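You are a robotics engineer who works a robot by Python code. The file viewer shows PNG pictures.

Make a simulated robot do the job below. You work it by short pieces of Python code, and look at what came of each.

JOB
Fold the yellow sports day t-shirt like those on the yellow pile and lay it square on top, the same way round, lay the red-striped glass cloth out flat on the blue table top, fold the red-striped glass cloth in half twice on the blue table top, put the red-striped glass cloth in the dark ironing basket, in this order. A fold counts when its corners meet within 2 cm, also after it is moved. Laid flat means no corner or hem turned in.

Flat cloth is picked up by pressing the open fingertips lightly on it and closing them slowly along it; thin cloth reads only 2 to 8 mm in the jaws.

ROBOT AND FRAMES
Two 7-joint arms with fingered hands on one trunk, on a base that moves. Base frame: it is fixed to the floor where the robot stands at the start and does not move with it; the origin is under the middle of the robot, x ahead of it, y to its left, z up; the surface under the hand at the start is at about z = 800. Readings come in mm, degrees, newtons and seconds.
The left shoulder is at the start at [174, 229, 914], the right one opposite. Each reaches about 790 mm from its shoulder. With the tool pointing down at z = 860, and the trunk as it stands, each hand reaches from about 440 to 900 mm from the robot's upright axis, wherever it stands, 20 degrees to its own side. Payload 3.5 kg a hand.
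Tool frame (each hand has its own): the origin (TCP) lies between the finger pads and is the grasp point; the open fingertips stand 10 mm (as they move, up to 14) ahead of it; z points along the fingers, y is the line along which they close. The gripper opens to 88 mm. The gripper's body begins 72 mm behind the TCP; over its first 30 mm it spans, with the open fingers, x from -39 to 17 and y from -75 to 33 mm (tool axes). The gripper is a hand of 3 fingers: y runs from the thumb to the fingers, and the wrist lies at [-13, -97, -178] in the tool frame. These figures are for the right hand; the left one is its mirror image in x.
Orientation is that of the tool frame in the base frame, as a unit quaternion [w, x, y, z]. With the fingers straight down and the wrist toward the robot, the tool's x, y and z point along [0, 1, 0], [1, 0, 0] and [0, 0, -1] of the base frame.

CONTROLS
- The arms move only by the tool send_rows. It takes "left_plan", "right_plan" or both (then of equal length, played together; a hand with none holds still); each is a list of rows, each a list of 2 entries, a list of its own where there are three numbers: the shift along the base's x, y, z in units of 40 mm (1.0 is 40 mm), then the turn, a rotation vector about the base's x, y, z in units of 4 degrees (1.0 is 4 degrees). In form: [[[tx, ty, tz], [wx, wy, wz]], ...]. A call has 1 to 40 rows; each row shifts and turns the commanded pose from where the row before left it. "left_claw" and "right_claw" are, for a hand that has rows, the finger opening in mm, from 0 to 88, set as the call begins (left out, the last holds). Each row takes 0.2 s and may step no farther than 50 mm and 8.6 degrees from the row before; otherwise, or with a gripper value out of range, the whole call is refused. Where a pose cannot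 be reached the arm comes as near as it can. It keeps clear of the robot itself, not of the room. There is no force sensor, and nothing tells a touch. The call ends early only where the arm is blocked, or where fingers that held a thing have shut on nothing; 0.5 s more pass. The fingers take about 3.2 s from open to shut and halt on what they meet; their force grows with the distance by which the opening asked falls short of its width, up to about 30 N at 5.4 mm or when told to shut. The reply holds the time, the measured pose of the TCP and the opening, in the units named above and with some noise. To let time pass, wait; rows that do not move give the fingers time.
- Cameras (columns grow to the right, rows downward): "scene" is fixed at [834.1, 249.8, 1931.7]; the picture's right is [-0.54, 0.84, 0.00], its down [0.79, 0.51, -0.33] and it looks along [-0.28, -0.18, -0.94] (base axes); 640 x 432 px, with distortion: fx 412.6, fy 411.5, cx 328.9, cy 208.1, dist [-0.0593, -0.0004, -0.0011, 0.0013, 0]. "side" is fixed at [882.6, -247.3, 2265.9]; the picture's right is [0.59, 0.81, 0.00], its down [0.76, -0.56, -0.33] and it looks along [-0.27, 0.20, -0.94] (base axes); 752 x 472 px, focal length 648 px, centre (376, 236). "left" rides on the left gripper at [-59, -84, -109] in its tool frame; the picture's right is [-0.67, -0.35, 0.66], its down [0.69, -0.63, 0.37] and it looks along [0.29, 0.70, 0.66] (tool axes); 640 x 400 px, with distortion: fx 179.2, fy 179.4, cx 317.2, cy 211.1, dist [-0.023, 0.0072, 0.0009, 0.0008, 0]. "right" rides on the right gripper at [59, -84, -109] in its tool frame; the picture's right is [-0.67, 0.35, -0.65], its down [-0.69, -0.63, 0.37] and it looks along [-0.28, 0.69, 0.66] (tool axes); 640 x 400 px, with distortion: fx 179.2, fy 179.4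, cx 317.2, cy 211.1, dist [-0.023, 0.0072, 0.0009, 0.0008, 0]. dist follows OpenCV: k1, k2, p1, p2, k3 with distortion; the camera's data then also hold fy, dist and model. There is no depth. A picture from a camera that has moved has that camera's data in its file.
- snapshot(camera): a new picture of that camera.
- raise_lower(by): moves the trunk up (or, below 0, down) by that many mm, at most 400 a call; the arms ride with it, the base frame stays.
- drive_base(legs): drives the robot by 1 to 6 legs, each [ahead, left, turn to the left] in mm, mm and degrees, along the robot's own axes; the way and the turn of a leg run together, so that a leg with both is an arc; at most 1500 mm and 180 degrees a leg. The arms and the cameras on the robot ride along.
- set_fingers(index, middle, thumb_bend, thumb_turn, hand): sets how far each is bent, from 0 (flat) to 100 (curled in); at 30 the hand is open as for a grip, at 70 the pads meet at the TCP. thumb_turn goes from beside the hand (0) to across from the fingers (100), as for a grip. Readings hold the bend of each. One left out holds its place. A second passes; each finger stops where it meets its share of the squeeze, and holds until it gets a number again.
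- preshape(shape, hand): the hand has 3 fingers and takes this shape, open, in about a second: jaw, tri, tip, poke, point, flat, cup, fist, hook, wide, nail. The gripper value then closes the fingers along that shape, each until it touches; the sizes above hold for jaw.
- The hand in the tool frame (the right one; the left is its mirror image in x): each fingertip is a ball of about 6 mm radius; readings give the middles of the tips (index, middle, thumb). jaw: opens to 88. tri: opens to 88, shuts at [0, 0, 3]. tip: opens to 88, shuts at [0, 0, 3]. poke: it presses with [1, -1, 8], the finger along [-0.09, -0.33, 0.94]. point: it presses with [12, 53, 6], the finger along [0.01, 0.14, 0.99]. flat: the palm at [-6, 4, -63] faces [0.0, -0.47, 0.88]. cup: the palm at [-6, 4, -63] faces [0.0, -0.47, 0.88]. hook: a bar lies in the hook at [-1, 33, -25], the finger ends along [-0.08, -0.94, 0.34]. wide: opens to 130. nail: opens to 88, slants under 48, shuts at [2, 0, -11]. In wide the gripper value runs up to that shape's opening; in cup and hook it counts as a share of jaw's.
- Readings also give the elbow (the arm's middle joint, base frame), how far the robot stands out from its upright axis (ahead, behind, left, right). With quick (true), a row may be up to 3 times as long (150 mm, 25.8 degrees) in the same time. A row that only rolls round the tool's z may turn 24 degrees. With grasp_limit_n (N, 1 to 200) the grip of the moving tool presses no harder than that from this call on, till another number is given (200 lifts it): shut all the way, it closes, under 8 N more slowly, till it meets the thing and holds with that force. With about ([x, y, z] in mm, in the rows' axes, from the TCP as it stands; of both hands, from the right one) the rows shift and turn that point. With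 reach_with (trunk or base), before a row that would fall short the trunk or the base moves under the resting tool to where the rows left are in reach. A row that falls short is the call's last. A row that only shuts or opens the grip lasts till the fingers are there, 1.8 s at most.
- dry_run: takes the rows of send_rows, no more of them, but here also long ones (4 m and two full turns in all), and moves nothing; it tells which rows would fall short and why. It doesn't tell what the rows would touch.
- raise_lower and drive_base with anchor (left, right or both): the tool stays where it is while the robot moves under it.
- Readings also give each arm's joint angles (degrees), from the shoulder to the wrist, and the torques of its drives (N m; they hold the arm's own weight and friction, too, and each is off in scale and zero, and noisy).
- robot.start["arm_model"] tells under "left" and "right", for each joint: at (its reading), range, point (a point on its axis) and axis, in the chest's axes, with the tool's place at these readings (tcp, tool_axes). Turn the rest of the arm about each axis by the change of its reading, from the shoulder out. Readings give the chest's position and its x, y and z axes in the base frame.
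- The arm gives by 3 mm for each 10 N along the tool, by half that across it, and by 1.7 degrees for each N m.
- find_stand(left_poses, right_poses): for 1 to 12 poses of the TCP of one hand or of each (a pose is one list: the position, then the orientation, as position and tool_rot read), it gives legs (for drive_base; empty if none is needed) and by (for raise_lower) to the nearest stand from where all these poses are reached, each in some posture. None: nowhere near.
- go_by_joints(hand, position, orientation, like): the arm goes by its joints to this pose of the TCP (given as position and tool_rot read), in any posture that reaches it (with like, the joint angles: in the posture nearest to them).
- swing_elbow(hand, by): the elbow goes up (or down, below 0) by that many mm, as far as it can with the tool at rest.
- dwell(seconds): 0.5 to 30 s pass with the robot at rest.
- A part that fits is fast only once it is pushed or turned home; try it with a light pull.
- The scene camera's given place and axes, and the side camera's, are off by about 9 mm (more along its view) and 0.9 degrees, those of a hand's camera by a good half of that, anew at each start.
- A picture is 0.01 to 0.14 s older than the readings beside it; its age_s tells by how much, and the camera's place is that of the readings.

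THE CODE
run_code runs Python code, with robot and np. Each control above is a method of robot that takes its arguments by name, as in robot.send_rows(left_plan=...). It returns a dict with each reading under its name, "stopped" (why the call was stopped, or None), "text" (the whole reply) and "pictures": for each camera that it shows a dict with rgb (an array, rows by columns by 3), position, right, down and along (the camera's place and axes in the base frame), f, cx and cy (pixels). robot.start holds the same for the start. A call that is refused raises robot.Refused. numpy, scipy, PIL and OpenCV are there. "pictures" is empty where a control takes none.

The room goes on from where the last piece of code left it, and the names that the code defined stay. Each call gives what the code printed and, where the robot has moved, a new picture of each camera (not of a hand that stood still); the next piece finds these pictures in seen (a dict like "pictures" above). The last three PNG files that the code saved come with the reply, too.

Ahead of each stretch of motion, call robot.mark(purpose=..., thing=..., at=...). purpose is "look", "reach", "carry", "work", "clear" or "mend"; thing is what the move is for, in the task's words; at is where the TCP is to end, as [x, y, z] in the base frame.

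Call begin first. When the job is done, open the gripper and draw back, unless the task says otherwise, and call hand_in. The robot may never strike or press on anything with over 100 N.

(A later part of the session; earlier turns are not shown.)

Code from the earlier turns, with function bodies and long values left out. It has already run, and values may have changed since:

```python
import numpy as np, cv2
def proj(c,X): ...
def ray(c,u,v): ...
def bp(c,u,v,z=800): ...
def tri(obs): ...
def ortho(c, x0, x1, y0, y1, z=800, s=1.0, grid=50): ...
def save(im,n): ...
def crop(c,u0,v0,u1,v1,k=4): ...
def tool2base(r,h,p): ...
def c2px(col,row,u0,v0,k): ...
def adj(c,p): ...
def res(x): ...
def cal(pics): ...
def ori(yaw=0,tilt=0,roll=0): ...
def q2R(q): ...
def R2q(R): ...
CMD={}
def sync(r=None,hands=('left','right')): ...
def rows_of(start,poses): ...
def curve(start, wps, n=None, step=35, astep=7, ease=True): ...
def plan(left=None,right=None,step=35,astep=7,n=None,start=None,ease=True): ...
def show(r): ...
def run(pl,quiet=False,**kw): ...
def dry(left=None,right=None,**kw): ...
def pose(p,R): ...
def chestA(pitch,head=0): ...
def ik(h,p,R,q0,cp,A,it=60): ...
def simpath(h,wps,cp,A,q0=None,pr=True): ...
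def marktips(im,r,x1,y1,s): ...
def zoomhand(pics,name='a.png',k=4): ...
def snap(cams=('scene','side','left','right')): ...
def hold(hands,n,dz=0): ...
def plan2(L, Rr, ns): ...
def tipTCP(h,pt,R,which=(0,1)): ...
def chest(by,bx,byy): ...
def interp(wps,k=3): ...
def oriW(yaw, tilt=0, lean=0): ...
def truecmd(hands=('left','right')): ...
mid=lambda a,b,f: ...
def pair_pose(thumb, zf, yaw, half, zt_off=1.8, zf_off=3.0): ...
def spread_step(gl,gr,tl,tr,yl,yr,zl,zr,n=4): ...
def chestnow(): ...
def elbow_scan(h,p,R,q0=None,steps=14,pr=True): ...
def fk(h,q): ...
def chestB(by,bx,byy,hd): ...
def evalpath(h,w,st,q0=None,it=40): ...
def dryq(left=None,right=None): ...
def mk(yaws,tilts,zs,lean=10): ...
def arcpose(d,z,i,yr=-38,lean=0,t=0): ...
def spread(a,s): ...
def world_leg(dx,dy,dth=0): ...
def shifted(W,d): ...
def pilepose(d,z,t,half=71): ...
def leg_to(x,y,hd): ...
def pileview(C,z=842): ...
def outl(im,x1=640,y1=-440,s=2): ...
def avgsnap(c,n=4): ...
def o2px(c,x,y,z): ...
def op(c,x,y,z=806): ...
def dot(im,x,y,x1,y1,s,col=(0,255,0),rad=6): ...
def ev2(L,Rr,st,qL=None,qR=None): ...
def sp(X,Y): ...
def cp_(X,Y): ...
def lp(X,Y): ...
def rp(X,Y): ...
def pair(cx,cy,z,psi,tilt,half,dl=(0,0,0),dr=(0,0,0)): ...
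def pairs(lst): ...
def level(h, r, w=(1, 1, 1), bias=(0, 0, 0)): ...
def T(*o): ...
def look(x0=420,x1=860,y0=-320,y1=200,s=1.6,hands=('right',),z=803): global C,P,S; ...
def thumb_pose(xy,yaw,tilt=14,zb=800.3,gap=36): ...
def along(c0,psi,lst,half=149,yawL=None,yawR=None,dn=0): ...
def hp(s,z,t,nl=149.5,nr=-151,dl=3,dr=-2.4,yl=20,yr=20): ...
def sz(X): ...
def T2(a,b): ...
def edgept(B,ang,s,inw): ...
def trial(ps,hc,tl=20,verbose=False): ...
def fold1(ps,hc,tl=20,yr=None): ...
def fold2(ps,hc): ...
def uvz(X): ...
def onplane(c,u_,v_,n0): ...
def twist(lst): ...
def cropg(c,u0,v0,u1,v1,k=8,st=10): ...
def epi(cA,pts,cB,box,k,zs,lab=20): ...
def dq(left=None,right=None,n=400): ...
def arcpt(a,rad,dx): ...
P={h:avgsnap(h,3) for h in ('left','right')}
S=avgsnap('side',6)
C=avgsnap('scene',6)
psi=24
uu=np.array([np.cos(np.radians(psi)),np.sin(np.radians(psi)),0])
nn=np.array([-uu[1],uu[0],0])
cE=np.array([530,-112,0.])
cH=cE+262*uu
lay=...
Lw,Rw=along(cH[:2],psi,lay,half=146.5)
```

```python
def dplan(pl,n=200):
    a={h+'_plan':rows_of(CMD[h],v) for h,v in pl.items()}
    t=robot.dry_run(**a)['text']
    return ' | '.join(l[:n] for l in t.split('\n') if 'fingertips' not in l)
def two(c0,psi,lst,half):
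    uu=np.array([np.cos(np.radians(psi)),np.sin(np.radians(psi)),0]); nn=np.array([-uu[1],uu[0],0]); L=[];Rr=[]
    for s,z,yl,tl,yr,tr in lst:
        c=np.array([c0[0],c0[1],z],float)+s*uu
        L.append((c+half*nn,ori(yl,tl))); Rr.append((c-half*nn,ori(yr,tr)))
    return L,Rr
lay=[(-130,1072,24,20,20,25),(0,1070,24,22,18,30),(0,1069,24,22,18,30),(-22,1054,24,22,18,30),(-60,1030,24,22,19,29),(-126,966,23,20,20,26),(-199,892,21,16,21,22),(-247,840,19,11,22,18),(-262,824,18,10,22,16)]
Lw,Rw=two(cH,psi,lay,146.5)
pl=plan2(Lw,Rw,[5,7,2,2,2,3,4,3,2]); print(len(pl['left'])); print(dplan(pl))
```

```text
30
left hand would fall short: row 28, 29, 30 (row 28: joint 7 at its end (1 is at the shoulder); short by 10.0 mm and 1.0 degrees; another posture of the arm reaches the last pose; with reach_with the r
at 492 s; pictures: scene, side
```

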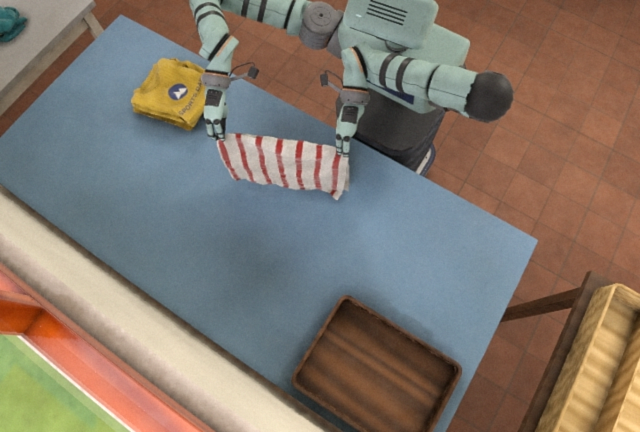

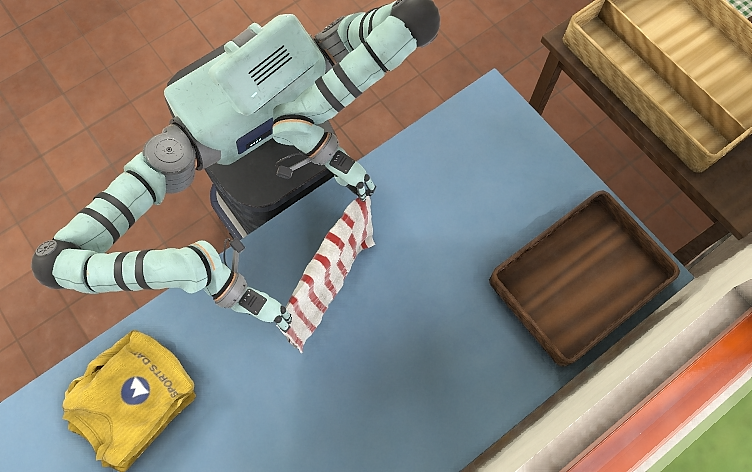

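```python
for dx,dy,yl,tl in [(0,0,12,10),(0,0,18,0),(0,0,18,20),(20,0,18,10),(20,10,15,10),(0,0,8,14)]:
    l2=lay[:5]+[(-126,966,22,20,20,26),(-199,892,(22+yl)/2-1,(20+tl)/2,21,22),(-247,840,yl+1,tl+1,22,18),(-262,824,yl,tl,22,16)]
    Lw,Rw=two(cH+[dx,dy,0],psi,l2,146.5)
    print(dx,dy,yl,tl,dplan(plan2(Lw,Rw,[5,7,2,2,2,3,4,3,2]),110))
```

```text
0 0 12 10 every row is in reach
0 0 18 0 every row is in reach
0 0 18 20 left hand would fall short: row 26, 27, 28, 29, 30 (row 26: joint 7 at its end (1 is at the shoulder); short b
20 0 18 10 left hand would fall short: row 30 (row 30: joint 7 at its end (1 is at the shoulder); short by 3.0 mm and 0.0 | right hand would fall short: row 11 (row 11: joint 7 at its end (1 is at the shoulder); short by 12.0 mm and 1
20 10 15 10 right hand would fall short: row 11 (row 11: joint 7 at its end (1 is at the shoulder); short by 8.0 mm and 0.
0 0 8 14 every row is in reach
at 492 s; pictures: scene, side
```

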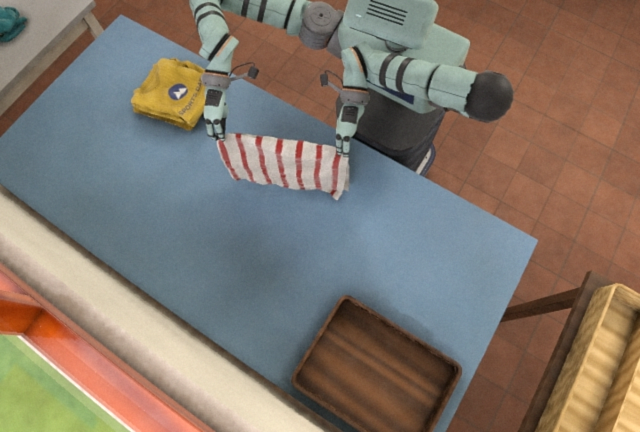

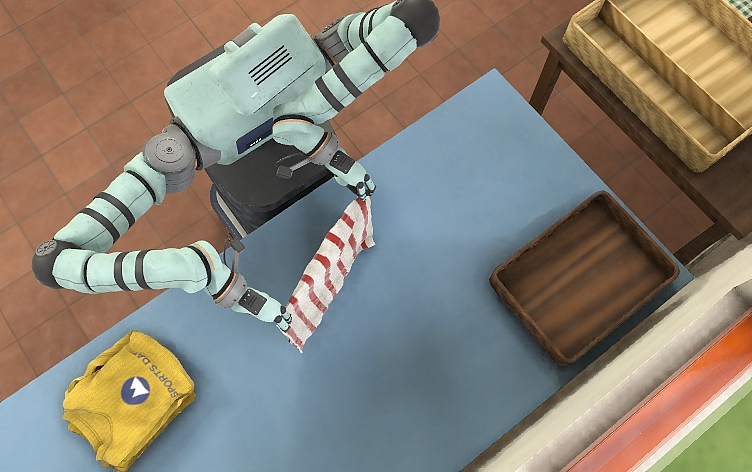

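```python
yl,tl=14,5
l2=lay[:5]+[(-126,966,22,19,20,26),(-199,892,18,12,21,22),(-247,840,yl+1,tl+1,22,18),(-262,824,yl,tl,22,16)]
Lw,Rw=two(cH,psi,l2,146.5)
pl=plan2(Lw,Rw,[5,7,3,2,2,3,4,3,2]); d=dplan(pl); print(d)
if 'every row' in d:
    robot.mark(purpose='work',thing='red-striped glass cloth (first fold)',at=Rw[-1][0].tolist())
    r=run(pl)
    look(420,880,-330,200,1.6,hands=('left','right'))
```

```text
every row is in reach
t 499.2 stopped: None base [10.3, -25.7, 0.3] chest [73.0, -22.5, 1033.6]
  left [469.8, 22.7, 824.8] cmd [470.4  21.8 824. ] gap 0.0 tips [[-5.1, -0.8, 2.8], [8.7, -0.8, 3.5], [1.4, -7.1, 3.1]] J [117.0, 40.5, -97.5, 129.2, 93.8, -113.6, 169.1] T [11.4, 2.67, 4.65, -0.4, -0.2, -0.17, -0.02]
  right [589.9, -245.4, 823.5] cmd [ 589.6 -245.8  824. ] gap 0.0 tips [[5.6, 1.6, 2.5], [-8.9, -0.8, 4.1], [0.8, -8.1, 2.2]] J [71.6, 84.2, -64.4, 121.1, -151.3, 44.5, -132.1] T [8.02, 5.04, 7.27, 0.44, -0.09, -0.29, -0.03]
at 499 s; pictures: scene, right, left, side, a.png, c.png
```

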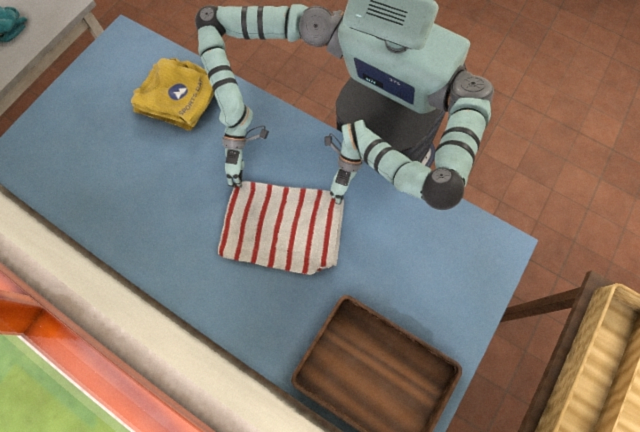

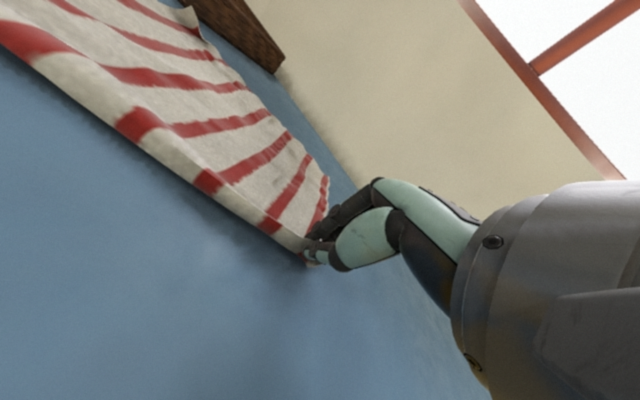

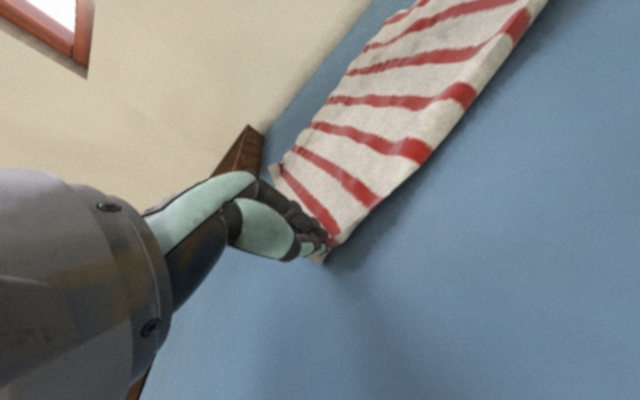

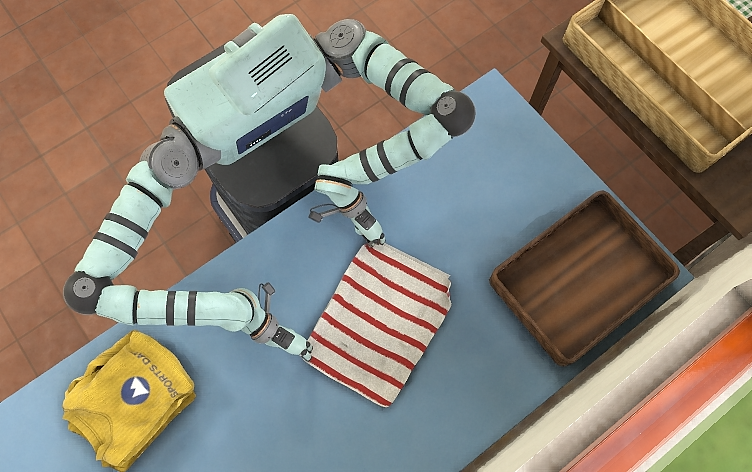

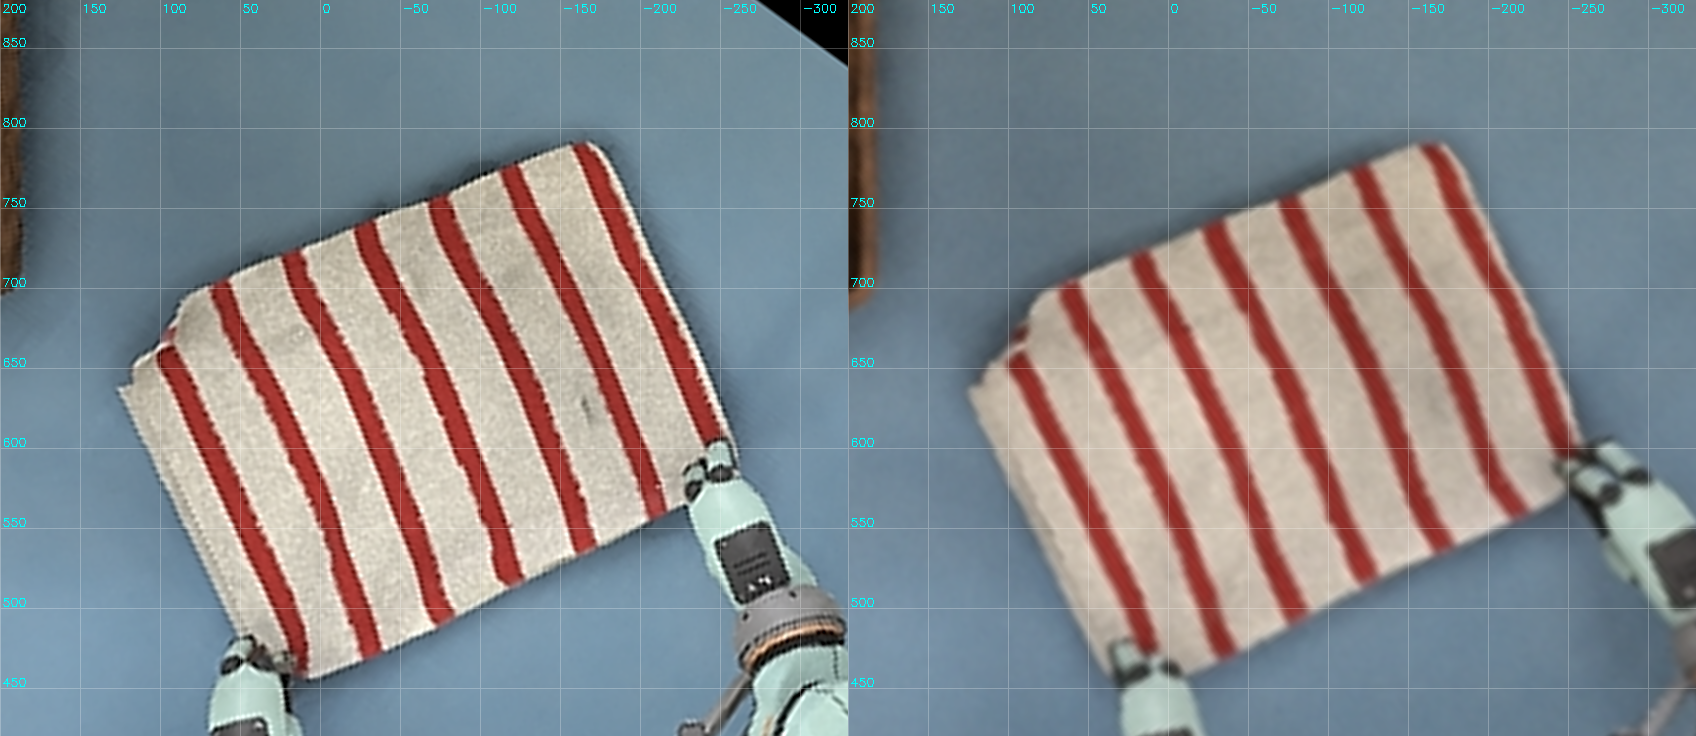

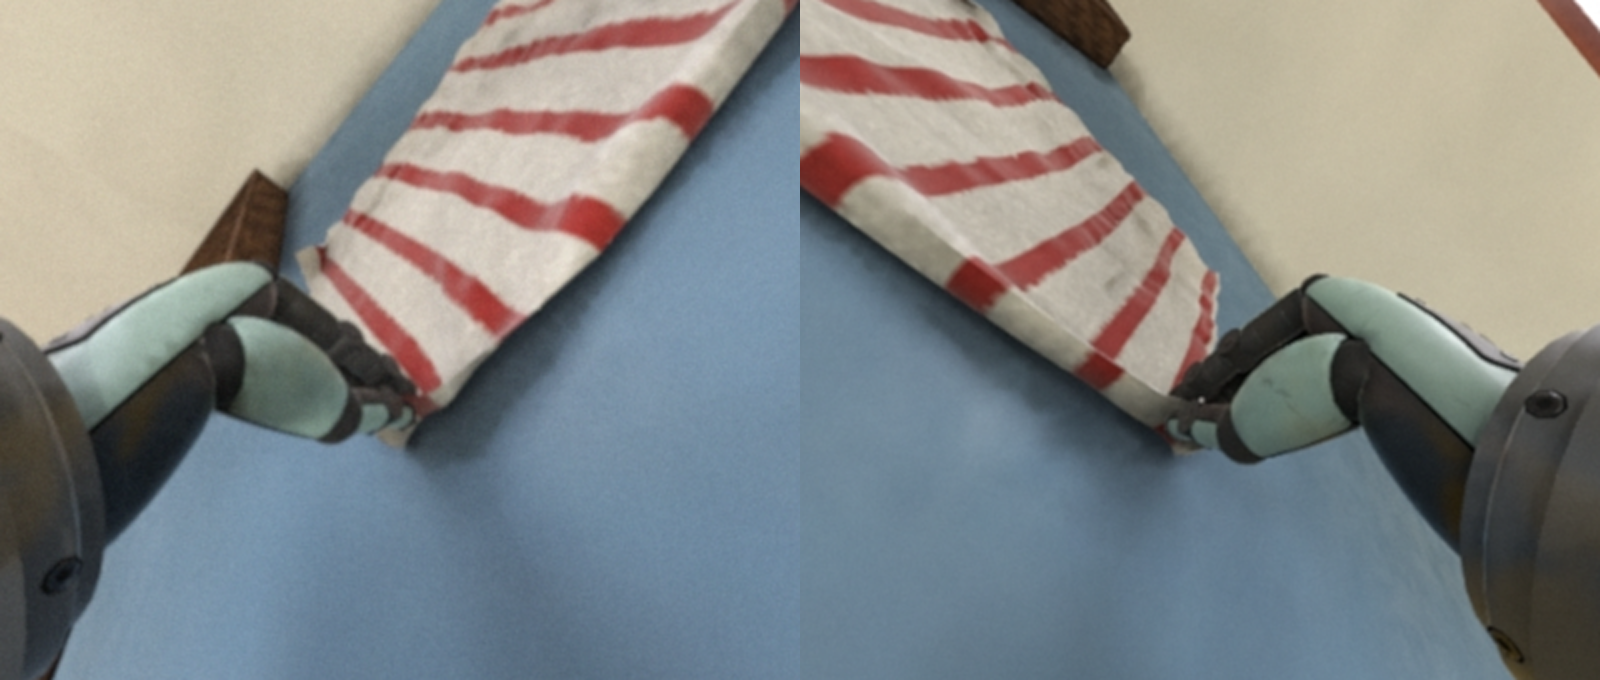

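```python
S=avgsnap('side',10); C=avgsnap('scene',10); P={h:avgsnap(h,4) for h in ('left','right')}
save(np.hstack([cropg(S,425,255,470,320,12),cropg(C,300,235,350,300,12)]),'a.png')
save(np.hstack([cropg(P['left'],250,130,330,210,9),cropg(P['right'],160,0,240,80,9)]),'b.png')
save(np.hstack([cropg(S,365,380,410,420,12),cropg(C,205,230,250,270,12),cropg(P['right'],300,160,345,200,12)]),'c.png')
```

```text
at 499 s; pictures: a.png, b.png, c.png
```

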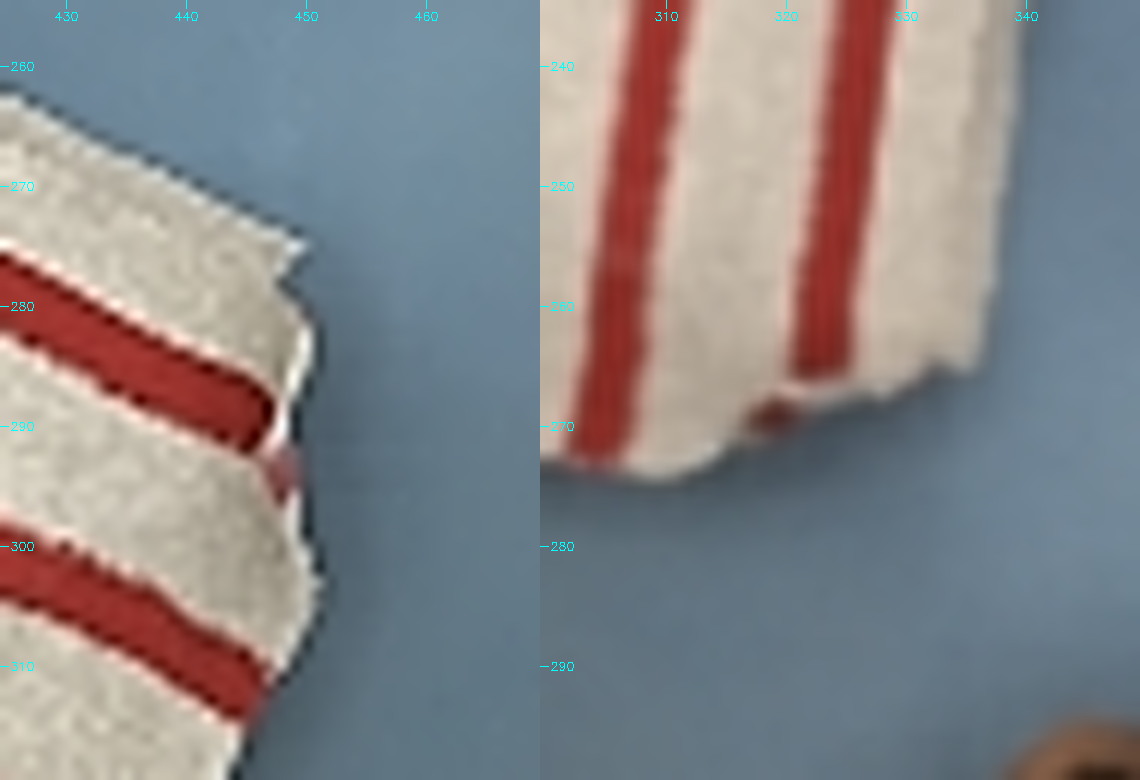

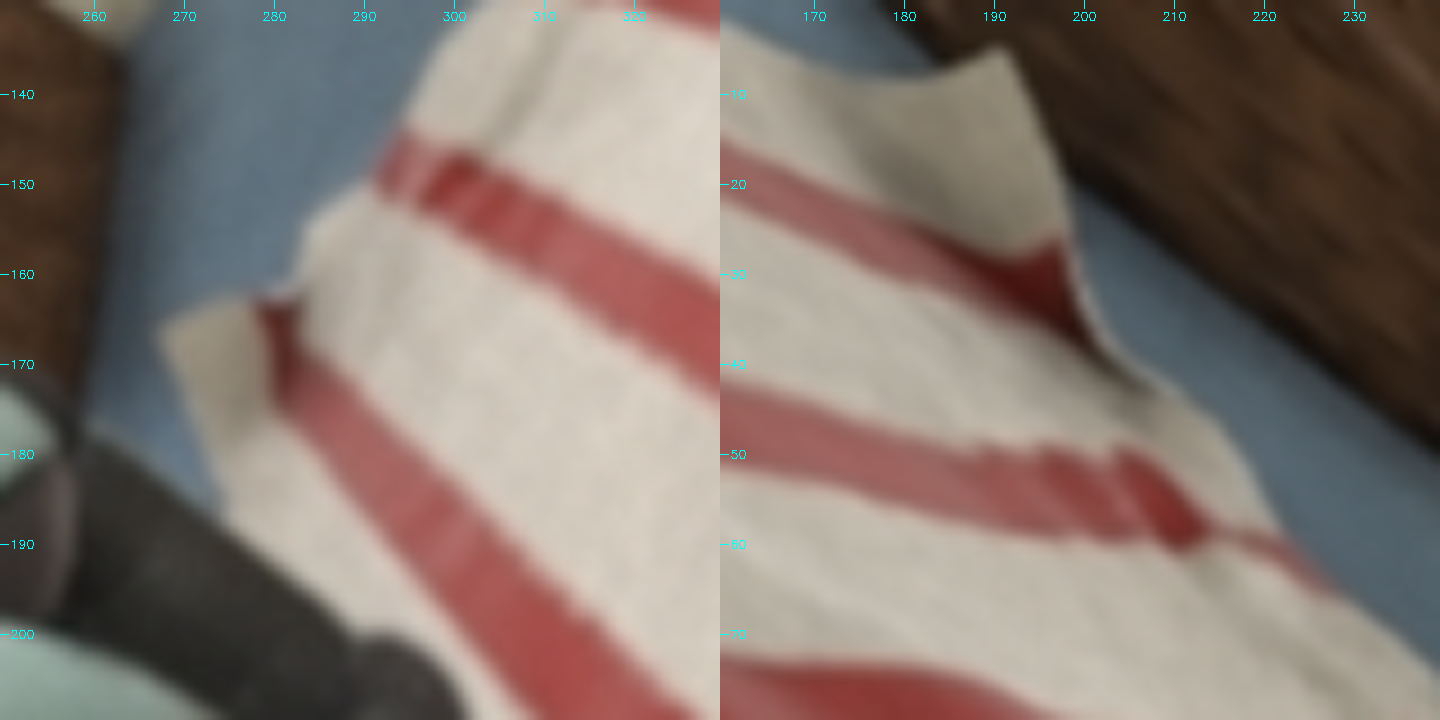

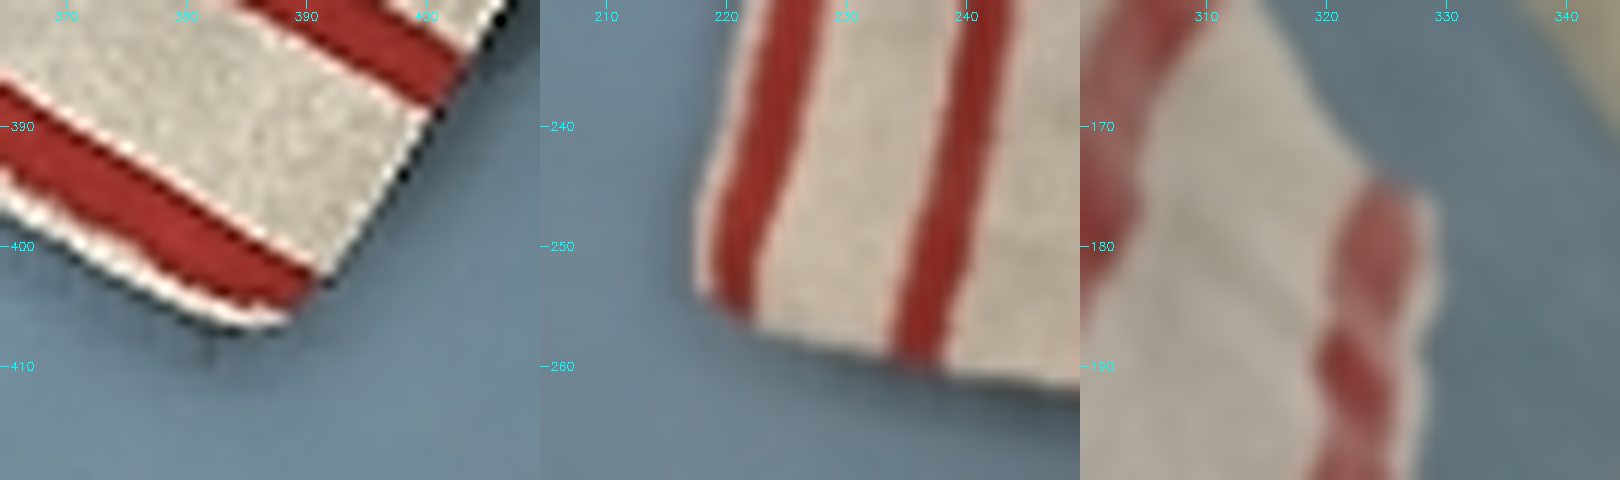

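```python
def un(X): 
    d=np.array(X)-[530,-112,0]; return np.array([d@uu,d@nn,X[2]]).round(0)
X,e=tri([(P['left'],267.5,166),(P['right'],191,5)]); print('tip',X.round(0),e,un(X),proj(S,X).round(1),proj(C,X).round(1))
X,e=tri([(P['left'],277.5,163),(P['right'],197.5,26)]); print('stripe7 outer',X.round(0),e,un(X),proj(S,X).round(1),proj(C,X).round(1))
for nm,a,b in [('lower pt',(450,275),(335.7,265.5)),('red spot',(448,294),(319,269)),('hem s6',(446,312),(305,273)),('TR',(387,407),(218,254)),('s1',(391,402),(222.5,256.5))]:
    X,e=tri([(S,*a),(C,*b)]); print(nm,X.round(0),np.round(e,1),un(X),proj(P['left'],X).round(0),proj(P['right'],X).round(0))
```

```text
tip [660. 102. 829.] [1.3090439786241517, 1.3090439786240569] [206. 143. 829.] [449.  285.5] [323.9 266.1]
stripe7 outer [668.  91. 817.] [0.754980882368172, 0.7549808823679709] [209. 129. 817.] [446.7 292.6] [318.9 267.2]
lower pt [638. 126. 805.] [0.4 0.4] [195. 174. 805.] [270. 189.] [155.  -3.]
red spot [672.  93. 809.] [0.2 0.2] [213. 130. 809.] [280. 165.] [196.  32.]
hem s6 [701.  65. 799.] [0.3 0.3] [228.  93. 799.] [293. 149.] [221.  63.]
TR [ 791. -170.  805.] [0.5 0.5] [ 214. -159.  805.] [386.  19.] [328. 178.]
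s1 [ 788. -157.  801.] [0.6 0.6] [ 218. -146.  801.] [381.  30.] [322. 173.]
at 499 s; pictures: none, as the robot has not moved
```

```python
for hc in [(520,-115),(545,-107),(570,-95),(570,-70)]:
    Lw,Rw=fold2(25,hc)
    L0w,R0w=along((510,-114),24,[(100,950,15,20)],half=146)
    print(hc,dq(L0w+Lw,R0w+Rw,n=230))
for c in [(510,-114),(495,-120),(485,-125)]:
    up=[(25,900,15,8,22,18),(10,1000,17,12,22,20),(0,1066,18,15,22,20)]
    Lw,Rw=two(c,24,up,146.5); print(c,dplan(plan2(Lw,Rw,[3,3,4])))
```

```text
(520, -115) every row is in reach
(545, -107) left hand would fall short: row 3, 4 (row 3: the arm is stretched; short by 6.0 mm and 3.0 degrees; another posture of the arm reaches the last pose; with reach_with the robot looks for a place from which the rows are in reach)
(570, -95) left hand would fall short: row 3, 4, 5 (row 3: the arm is stretched; short by 18.0 mm and 9.0 degrees; another posture of the arm reaches the last pose; with reach_with the robot looks for a place from which the rows are in reach
(570, -70) left hand would fall short: row 3, 4, 5 (row 3: the arm is stretched; short by 16.0 mm and 8.0 degrees; another posture of the arm reaches the last pose; with reach_with the robot looks for a place from which the rows are in reach
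(510, -114) every row is in reach
(495, -120) every row is in reach
(485, -125) left hand would fall short: row 10 (row 10: the arm would meet the robot's body; short by 10.0 mm and 1.0 degrees; the last pose is in reach with the trunk moved by 50.0 mm; with reach_with the robot
at 499 s; pictures: scene, side
```

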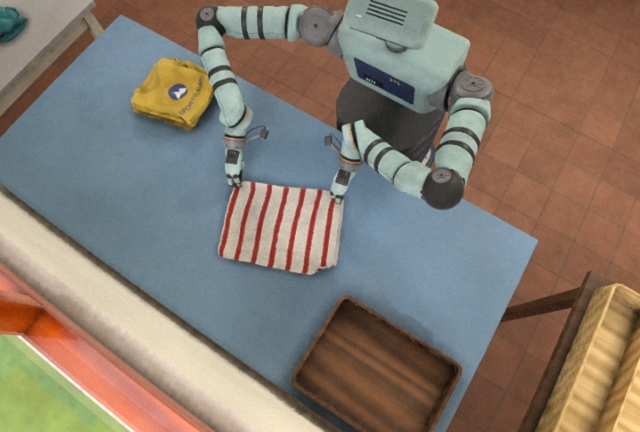

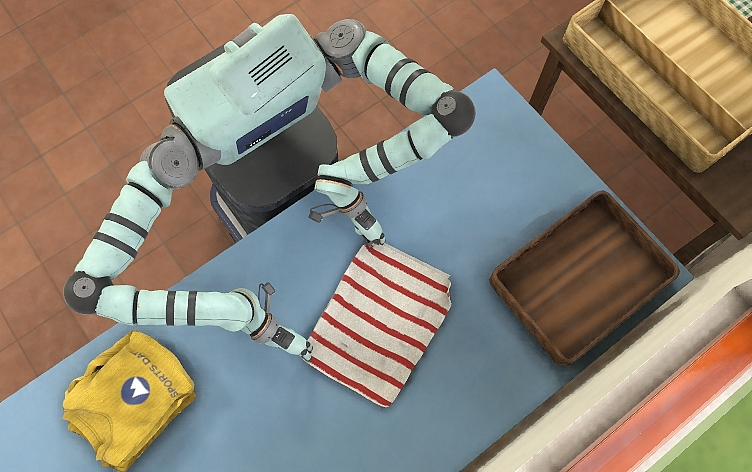

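```python
c2=(497,-120)
up=[(28,900,15,8,22,18),(12,1000,17,12,22,20),(0,1066,18,15,22,20)]
Lw,Rw=two(c2,24,up,146.5); pl=plan2(Lw,Rw,[3,3,4]); d=dplan(pl); print(d)
if 'every row' in d:
    robot.mark(purpose='mend',thing='red-striped glass cloth (first fold, relay)',at=Rw[-1][0].tolist())
    r=run(pl); robot.dwell(seconds=0.6)
    P={h:avgsnap(h,2) for h in ('left','right')}; S=avgsnap('side',3); C=avgsnap('scene',3)
    save(np.hstack([cropg(C,310,160,360,210,12),cropg(S,335,205,385,255,12)]),'a.png')
    save(np.hstack([cropg(P['left'],390,270,490,350,8),cropg(P['right'],140,280,240,360,8)]),'b.png')
    save(np.hstack([cropg(C,210,145,260,195,12),cropg(S,265,305,315,355,12)]),'c.png')
```

```text
every row is in reach
t 501.9 stopped: None base [10.3, -25.7, 0.3] chest [73.5, -22.9, 1031.7]
  left [437.0, 14.2, 1066.2] cmd [ 437.4   13.8 1066. ] gap 0.0 tips [[-5.1, -0.8, 2.8], [8.7, -0.8, 3.5], [1.4, -7.1, 3.1]] J [154.1, 48.8, -87.9, 124.7, 133.2, -122.5, 162.5] T [8.75, 2.39, 3.61, -3.29, -0.4, -0.41, 0.06]
  right [557.1, -254.5, 1065.1] cmd [ 556.6 -253.8 1066. ] gap 0.0 tips [[5.6, 1.6, 2.5], [-8.9, -0.8, 4.1], [0.8, -8.1, 2.2]] J [97.6, 97.9, -51.2, 121.9, -112.4, 64.6, -159.6] T [6.13, 3.04, 6.83, -1.89, -0.24, -0.41, 0.09]
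at 504 s; pictures: scene, right, left, side, a.png, b.png, c.png
```

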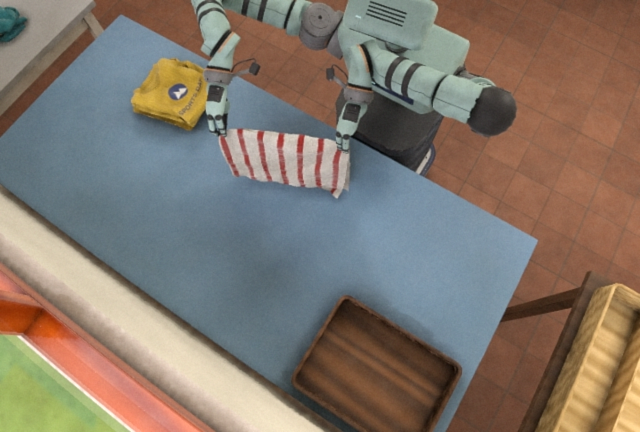

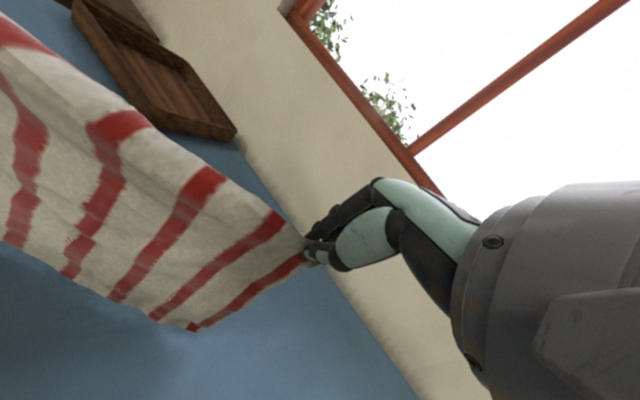

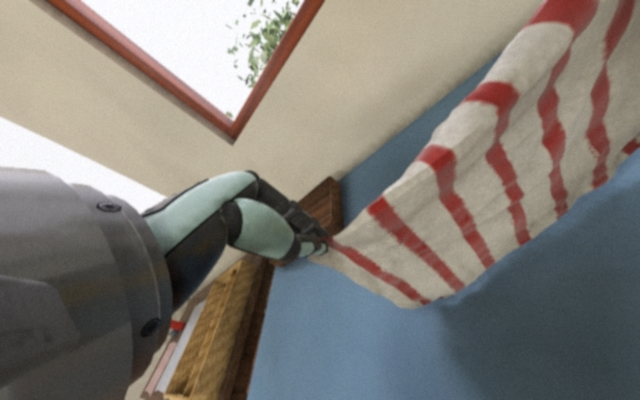

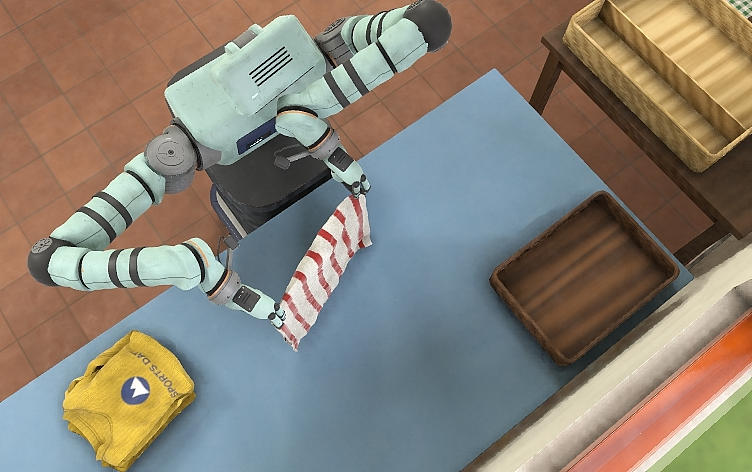

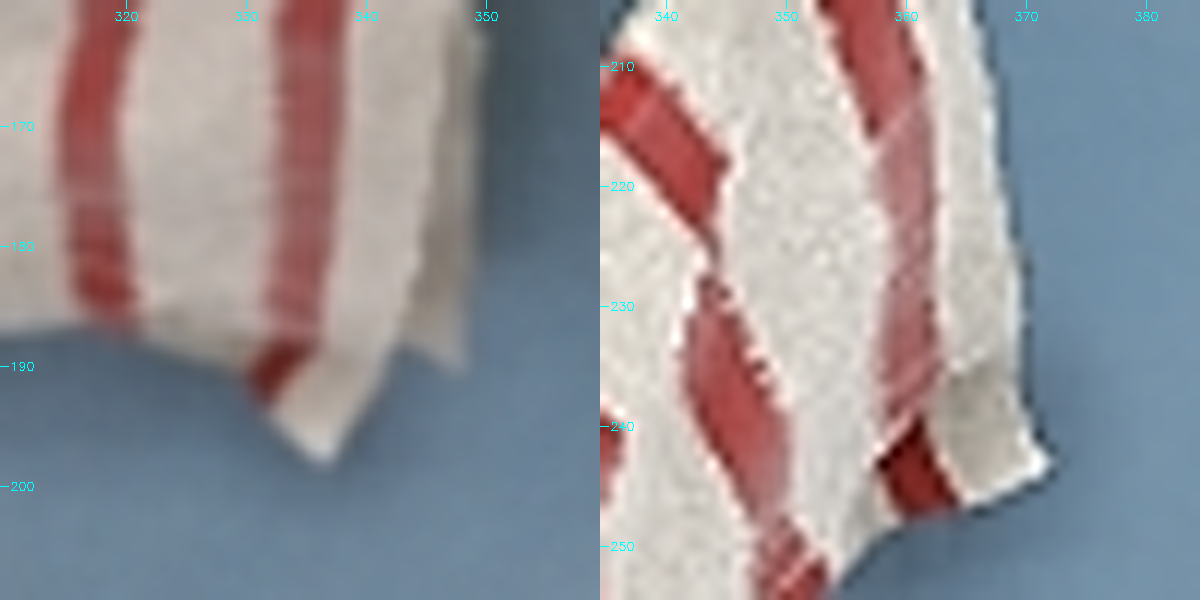

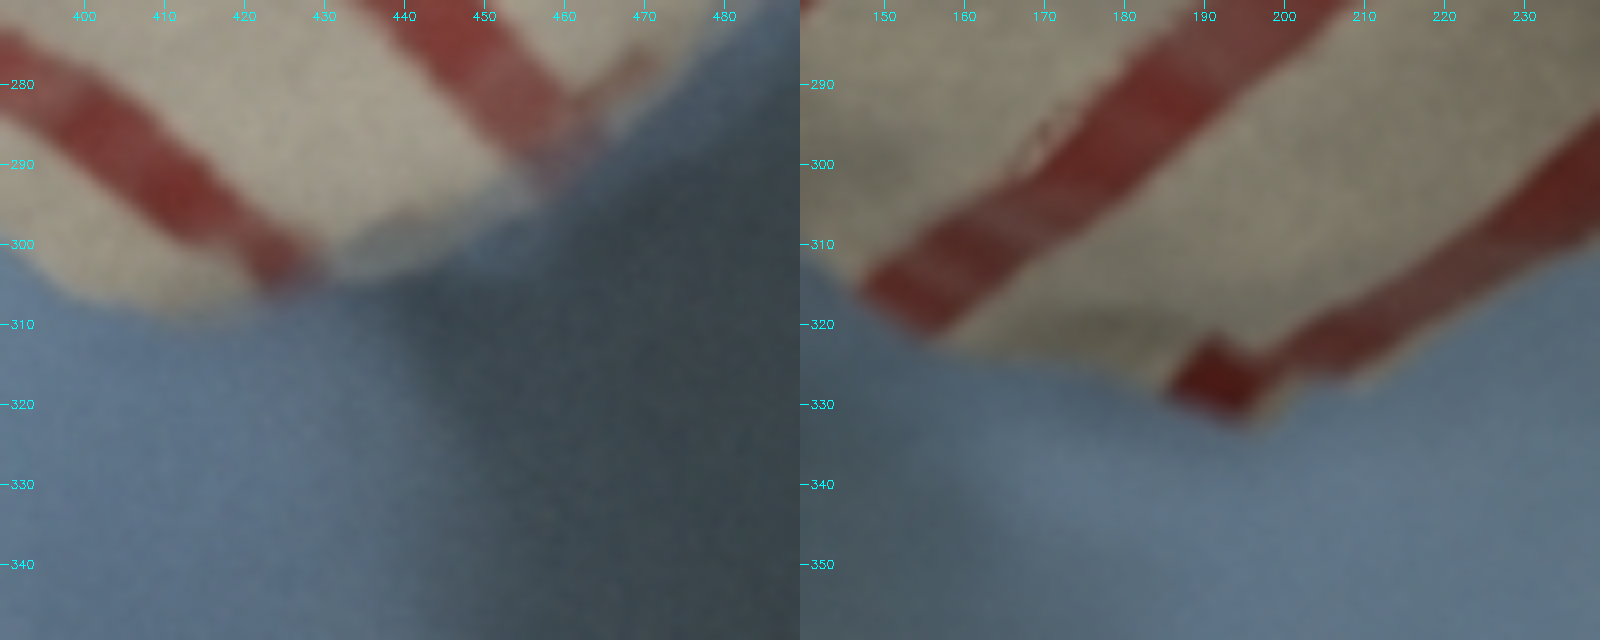

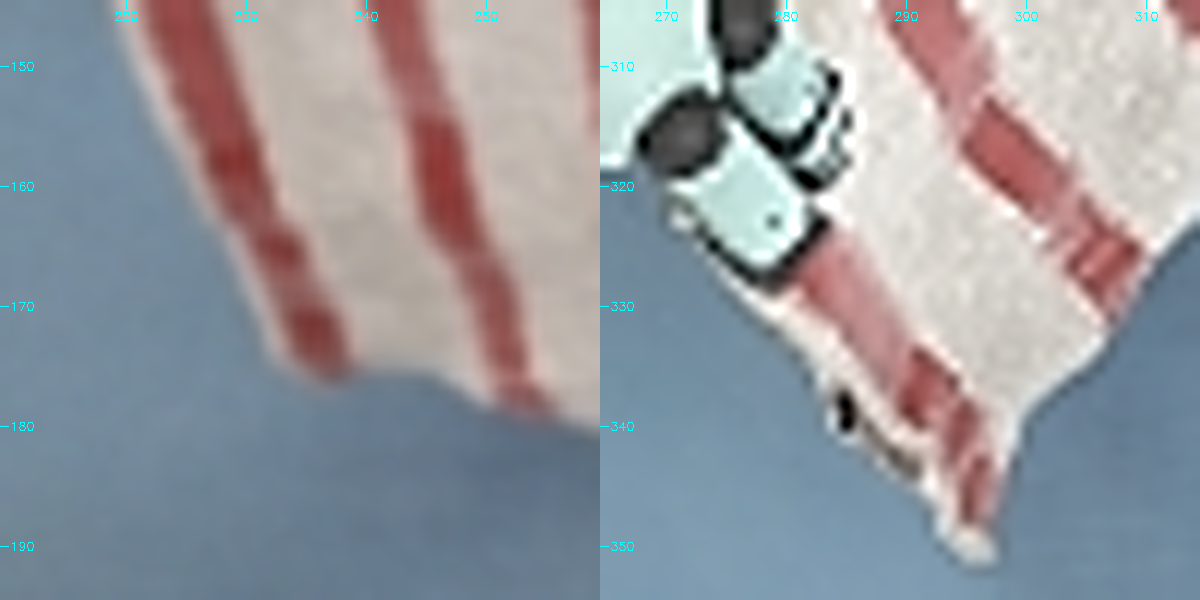

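```python
robot.dwell(seconds=1.0)
P=snap(('left','right')); S=avgsnap('side',3); C=avgsnap('scene',3)
save(np.hstack([cropg(C,310,160,360,210,12),cropg(S,335,205,385,255,12)]),'a.png')
save(np.hstack([cropg(P['left'],390,270,490,350,8),cropg(P['right'],140,280,240,360,8)]),'b.png')
save(np.hstack([cropg(C,210,145,260,195,12),cropg(S,265,305,315,355,12)]),'c.png')
```

```text
at 505 s; pictures: scene, side, a.png, b.png, c.png
```

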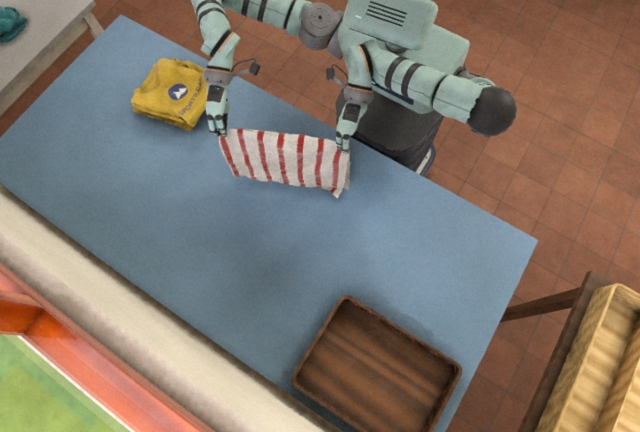

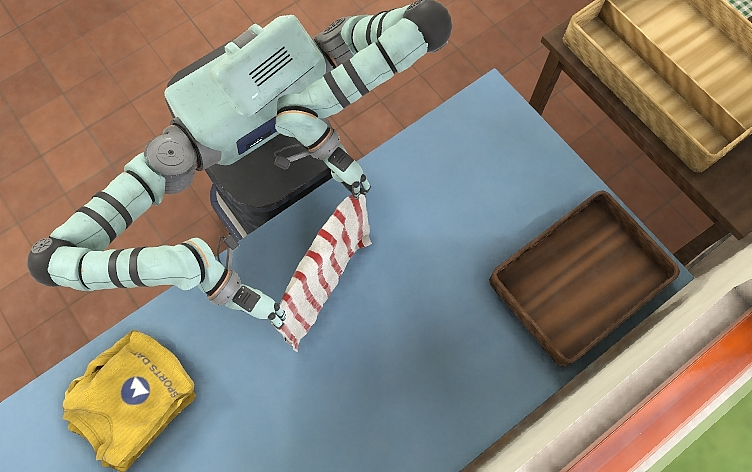

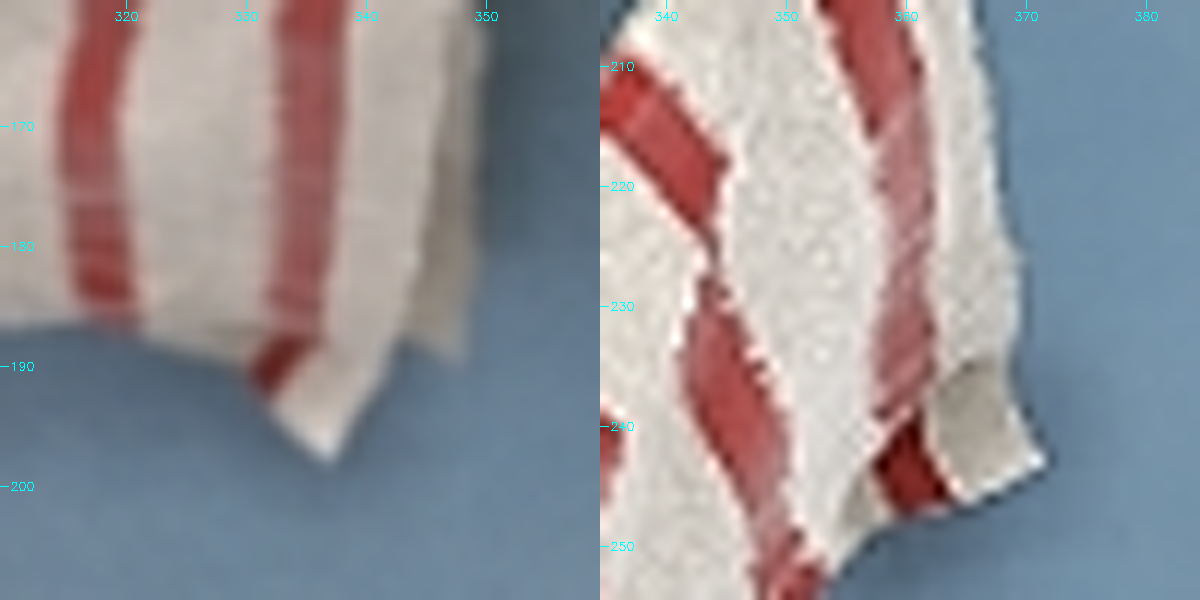

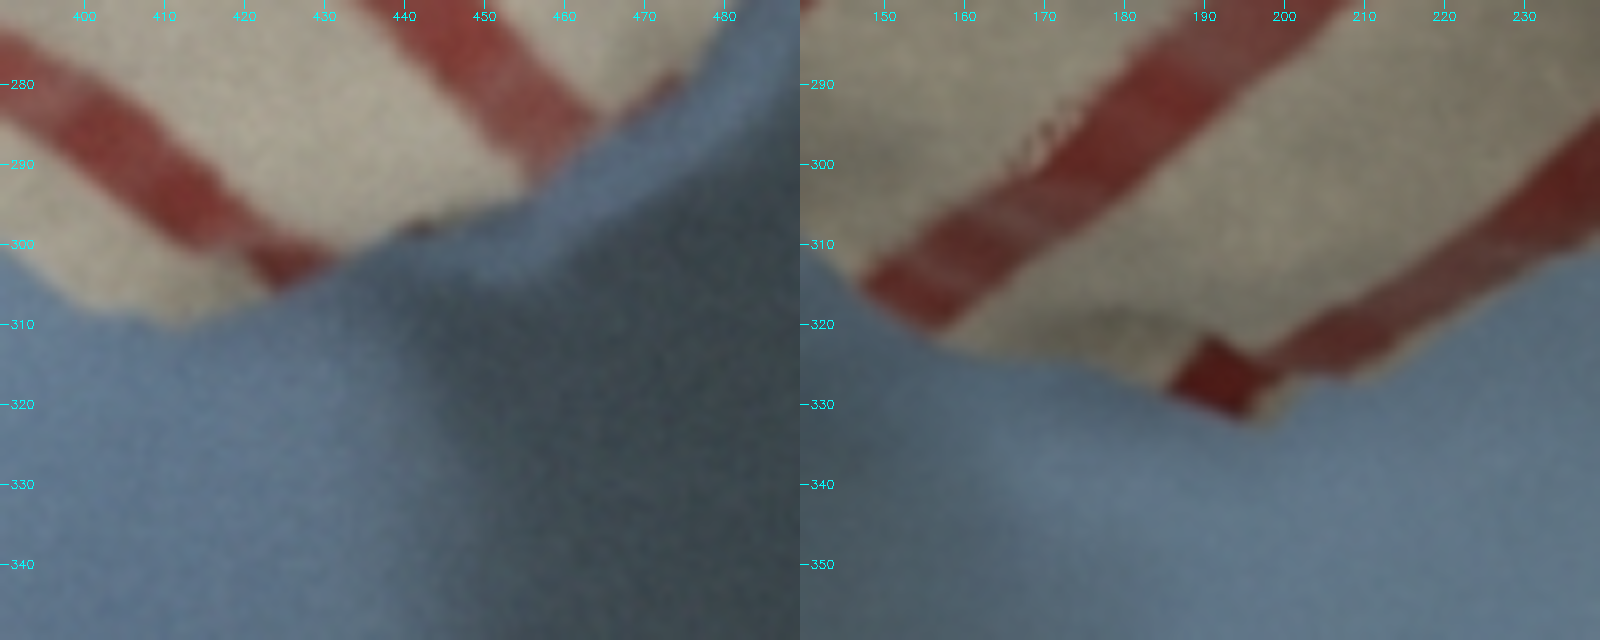

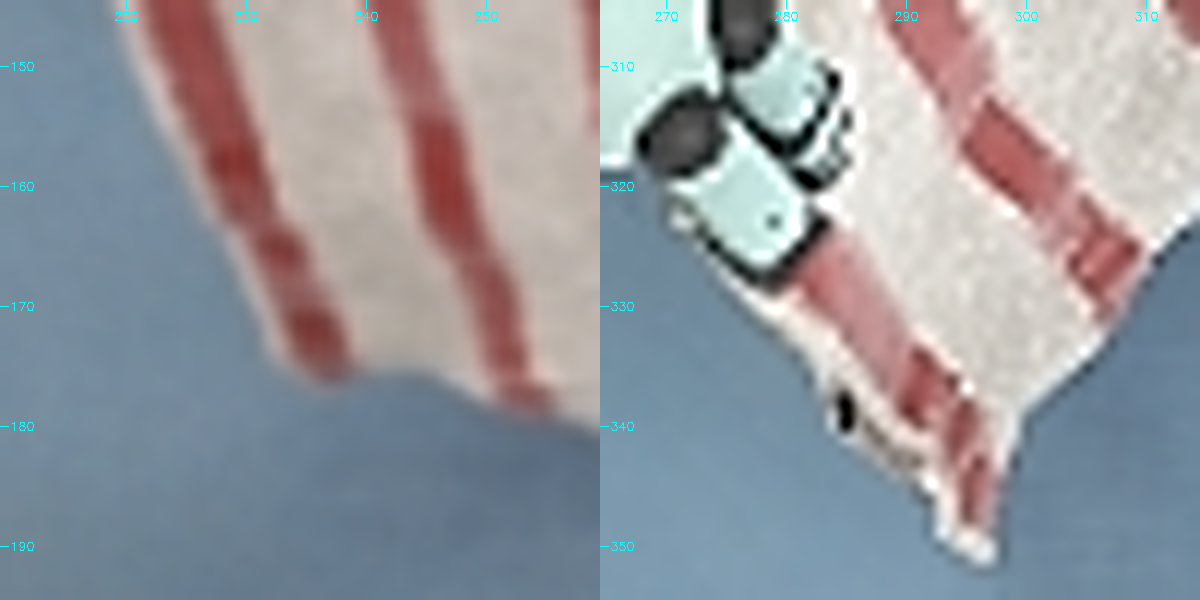

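```python
def un2(X):
    d=np.array(X)-[c2[0],c2[1],0]; return np.array([d@uu,d@nn,X[2]]).round(0)
for nm,obs in [('TL tip',[(S,371.8,243),(C,337,198.5)]),('TL s7 outer hem',[(S,363.7,246.3),(C,332,193)]),('TL s7 inner hem',[(S,358.7,247.3),(C,330,190.5),(P['left'],440,299)]),('TL crease',[(S,368.5,235),(C,341.5,190)]),
  ('BL',[(C,348,189.5),(P['left'],412,312)]),('TR',[(S,296.5,351.5),(C,234,176)]),('BR',[(S,284,337),(P['right'],198,333)]),('BR2',[(S,293,346),(P['right'],198,333)])]:
    X,e=tri(obs); print(nm,X.round(0),np.round(e,1),un2(X))
```

```text
TL tip [470.  24. 814.] [0.8 0.8] [ 34. 142. 814.]
TL s7 outer hem [465.   3. 818.] [0. 0.] [ 21. 125. 818.]
TL s7 inner hem [458.  -3. 813.] [3.9 4.8 8.6] [ 11. 123. 813.]
TL crease [452.  25. 839.] [2.8 2.8] [ 18. 151. 839.]
BL [438.  41. 840.] [1.3 1.3] [ 12. 171. 840.]
TR [ 581. -262.  840.] [0.3 0.3] [  19. -164.  840.]
BR [ 545. -264.  867.] [2.6 2.6] [ -15. -151.  867.]
BR2 [ 563. -263.  825.] [1.1 1.1] [   2. -157.  825.]
at 505 s; pictures: none, as the robot has not moved
```

```python
fw=[(10,1054,19,16,22,20),(44,1043,21,18,22,20),(87,1014,23,21,22,21),(147,955,24,23,21,23),(213,888,24,25,20,25),(259,840,24,24,19,24),(273,824,24,22,18,22)]
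Lw,Rw=two(c2,24,fw,146.5); pl=plan2(Lw,Rw,[1,2,2,3,4,3,2]); d=dplan(pl); print(d)
if 'every row' in d:
    robot.mark(purpose='work',thing='red-striped glass cloth (first fold)',at=Rw[-1][0].tolist())
    r=run(pl)
    look(420,880,-330,200,1.6,hands=('left','right'))
```

```text
every row is in reach
t 509.1 stopped: None base [10.3, -25.7, 0.3] chest [74.4, -21.7, 1032.7]
  left [686.4, 125.8, 824.2] cmd [686.8 124.9 824. ] gap 0.0 tips [[-5.1, -0.8, 2.8], [8.7, -0.8, 3.5], [1.4, -7.1, 3.1]] J [106.7, 47.3, -98.4, 97.0, 64.5, -97.8, 142.8] T [14.13, 3.28, 5.18, -0.75, -0.26, -0.22, 0.02]
  right [806.9, -142.1, 823.4] cmd [ 806.  -142.8  824. ] gap 0.0 tips [[5.6, 1.6, 2.5], [-8.9, -0.8, 4.1], [0.8, -8.1, 2.2]] J [88.4, 42.4, -67.1, 61.8, -140.3, 36.8, -150.7] T [13.09, 3.75, 6.44, 0.91, -0.11, -0.28, 0.02]
at 509 s; pictures: scene, right, left, side, a.png, c.png
```

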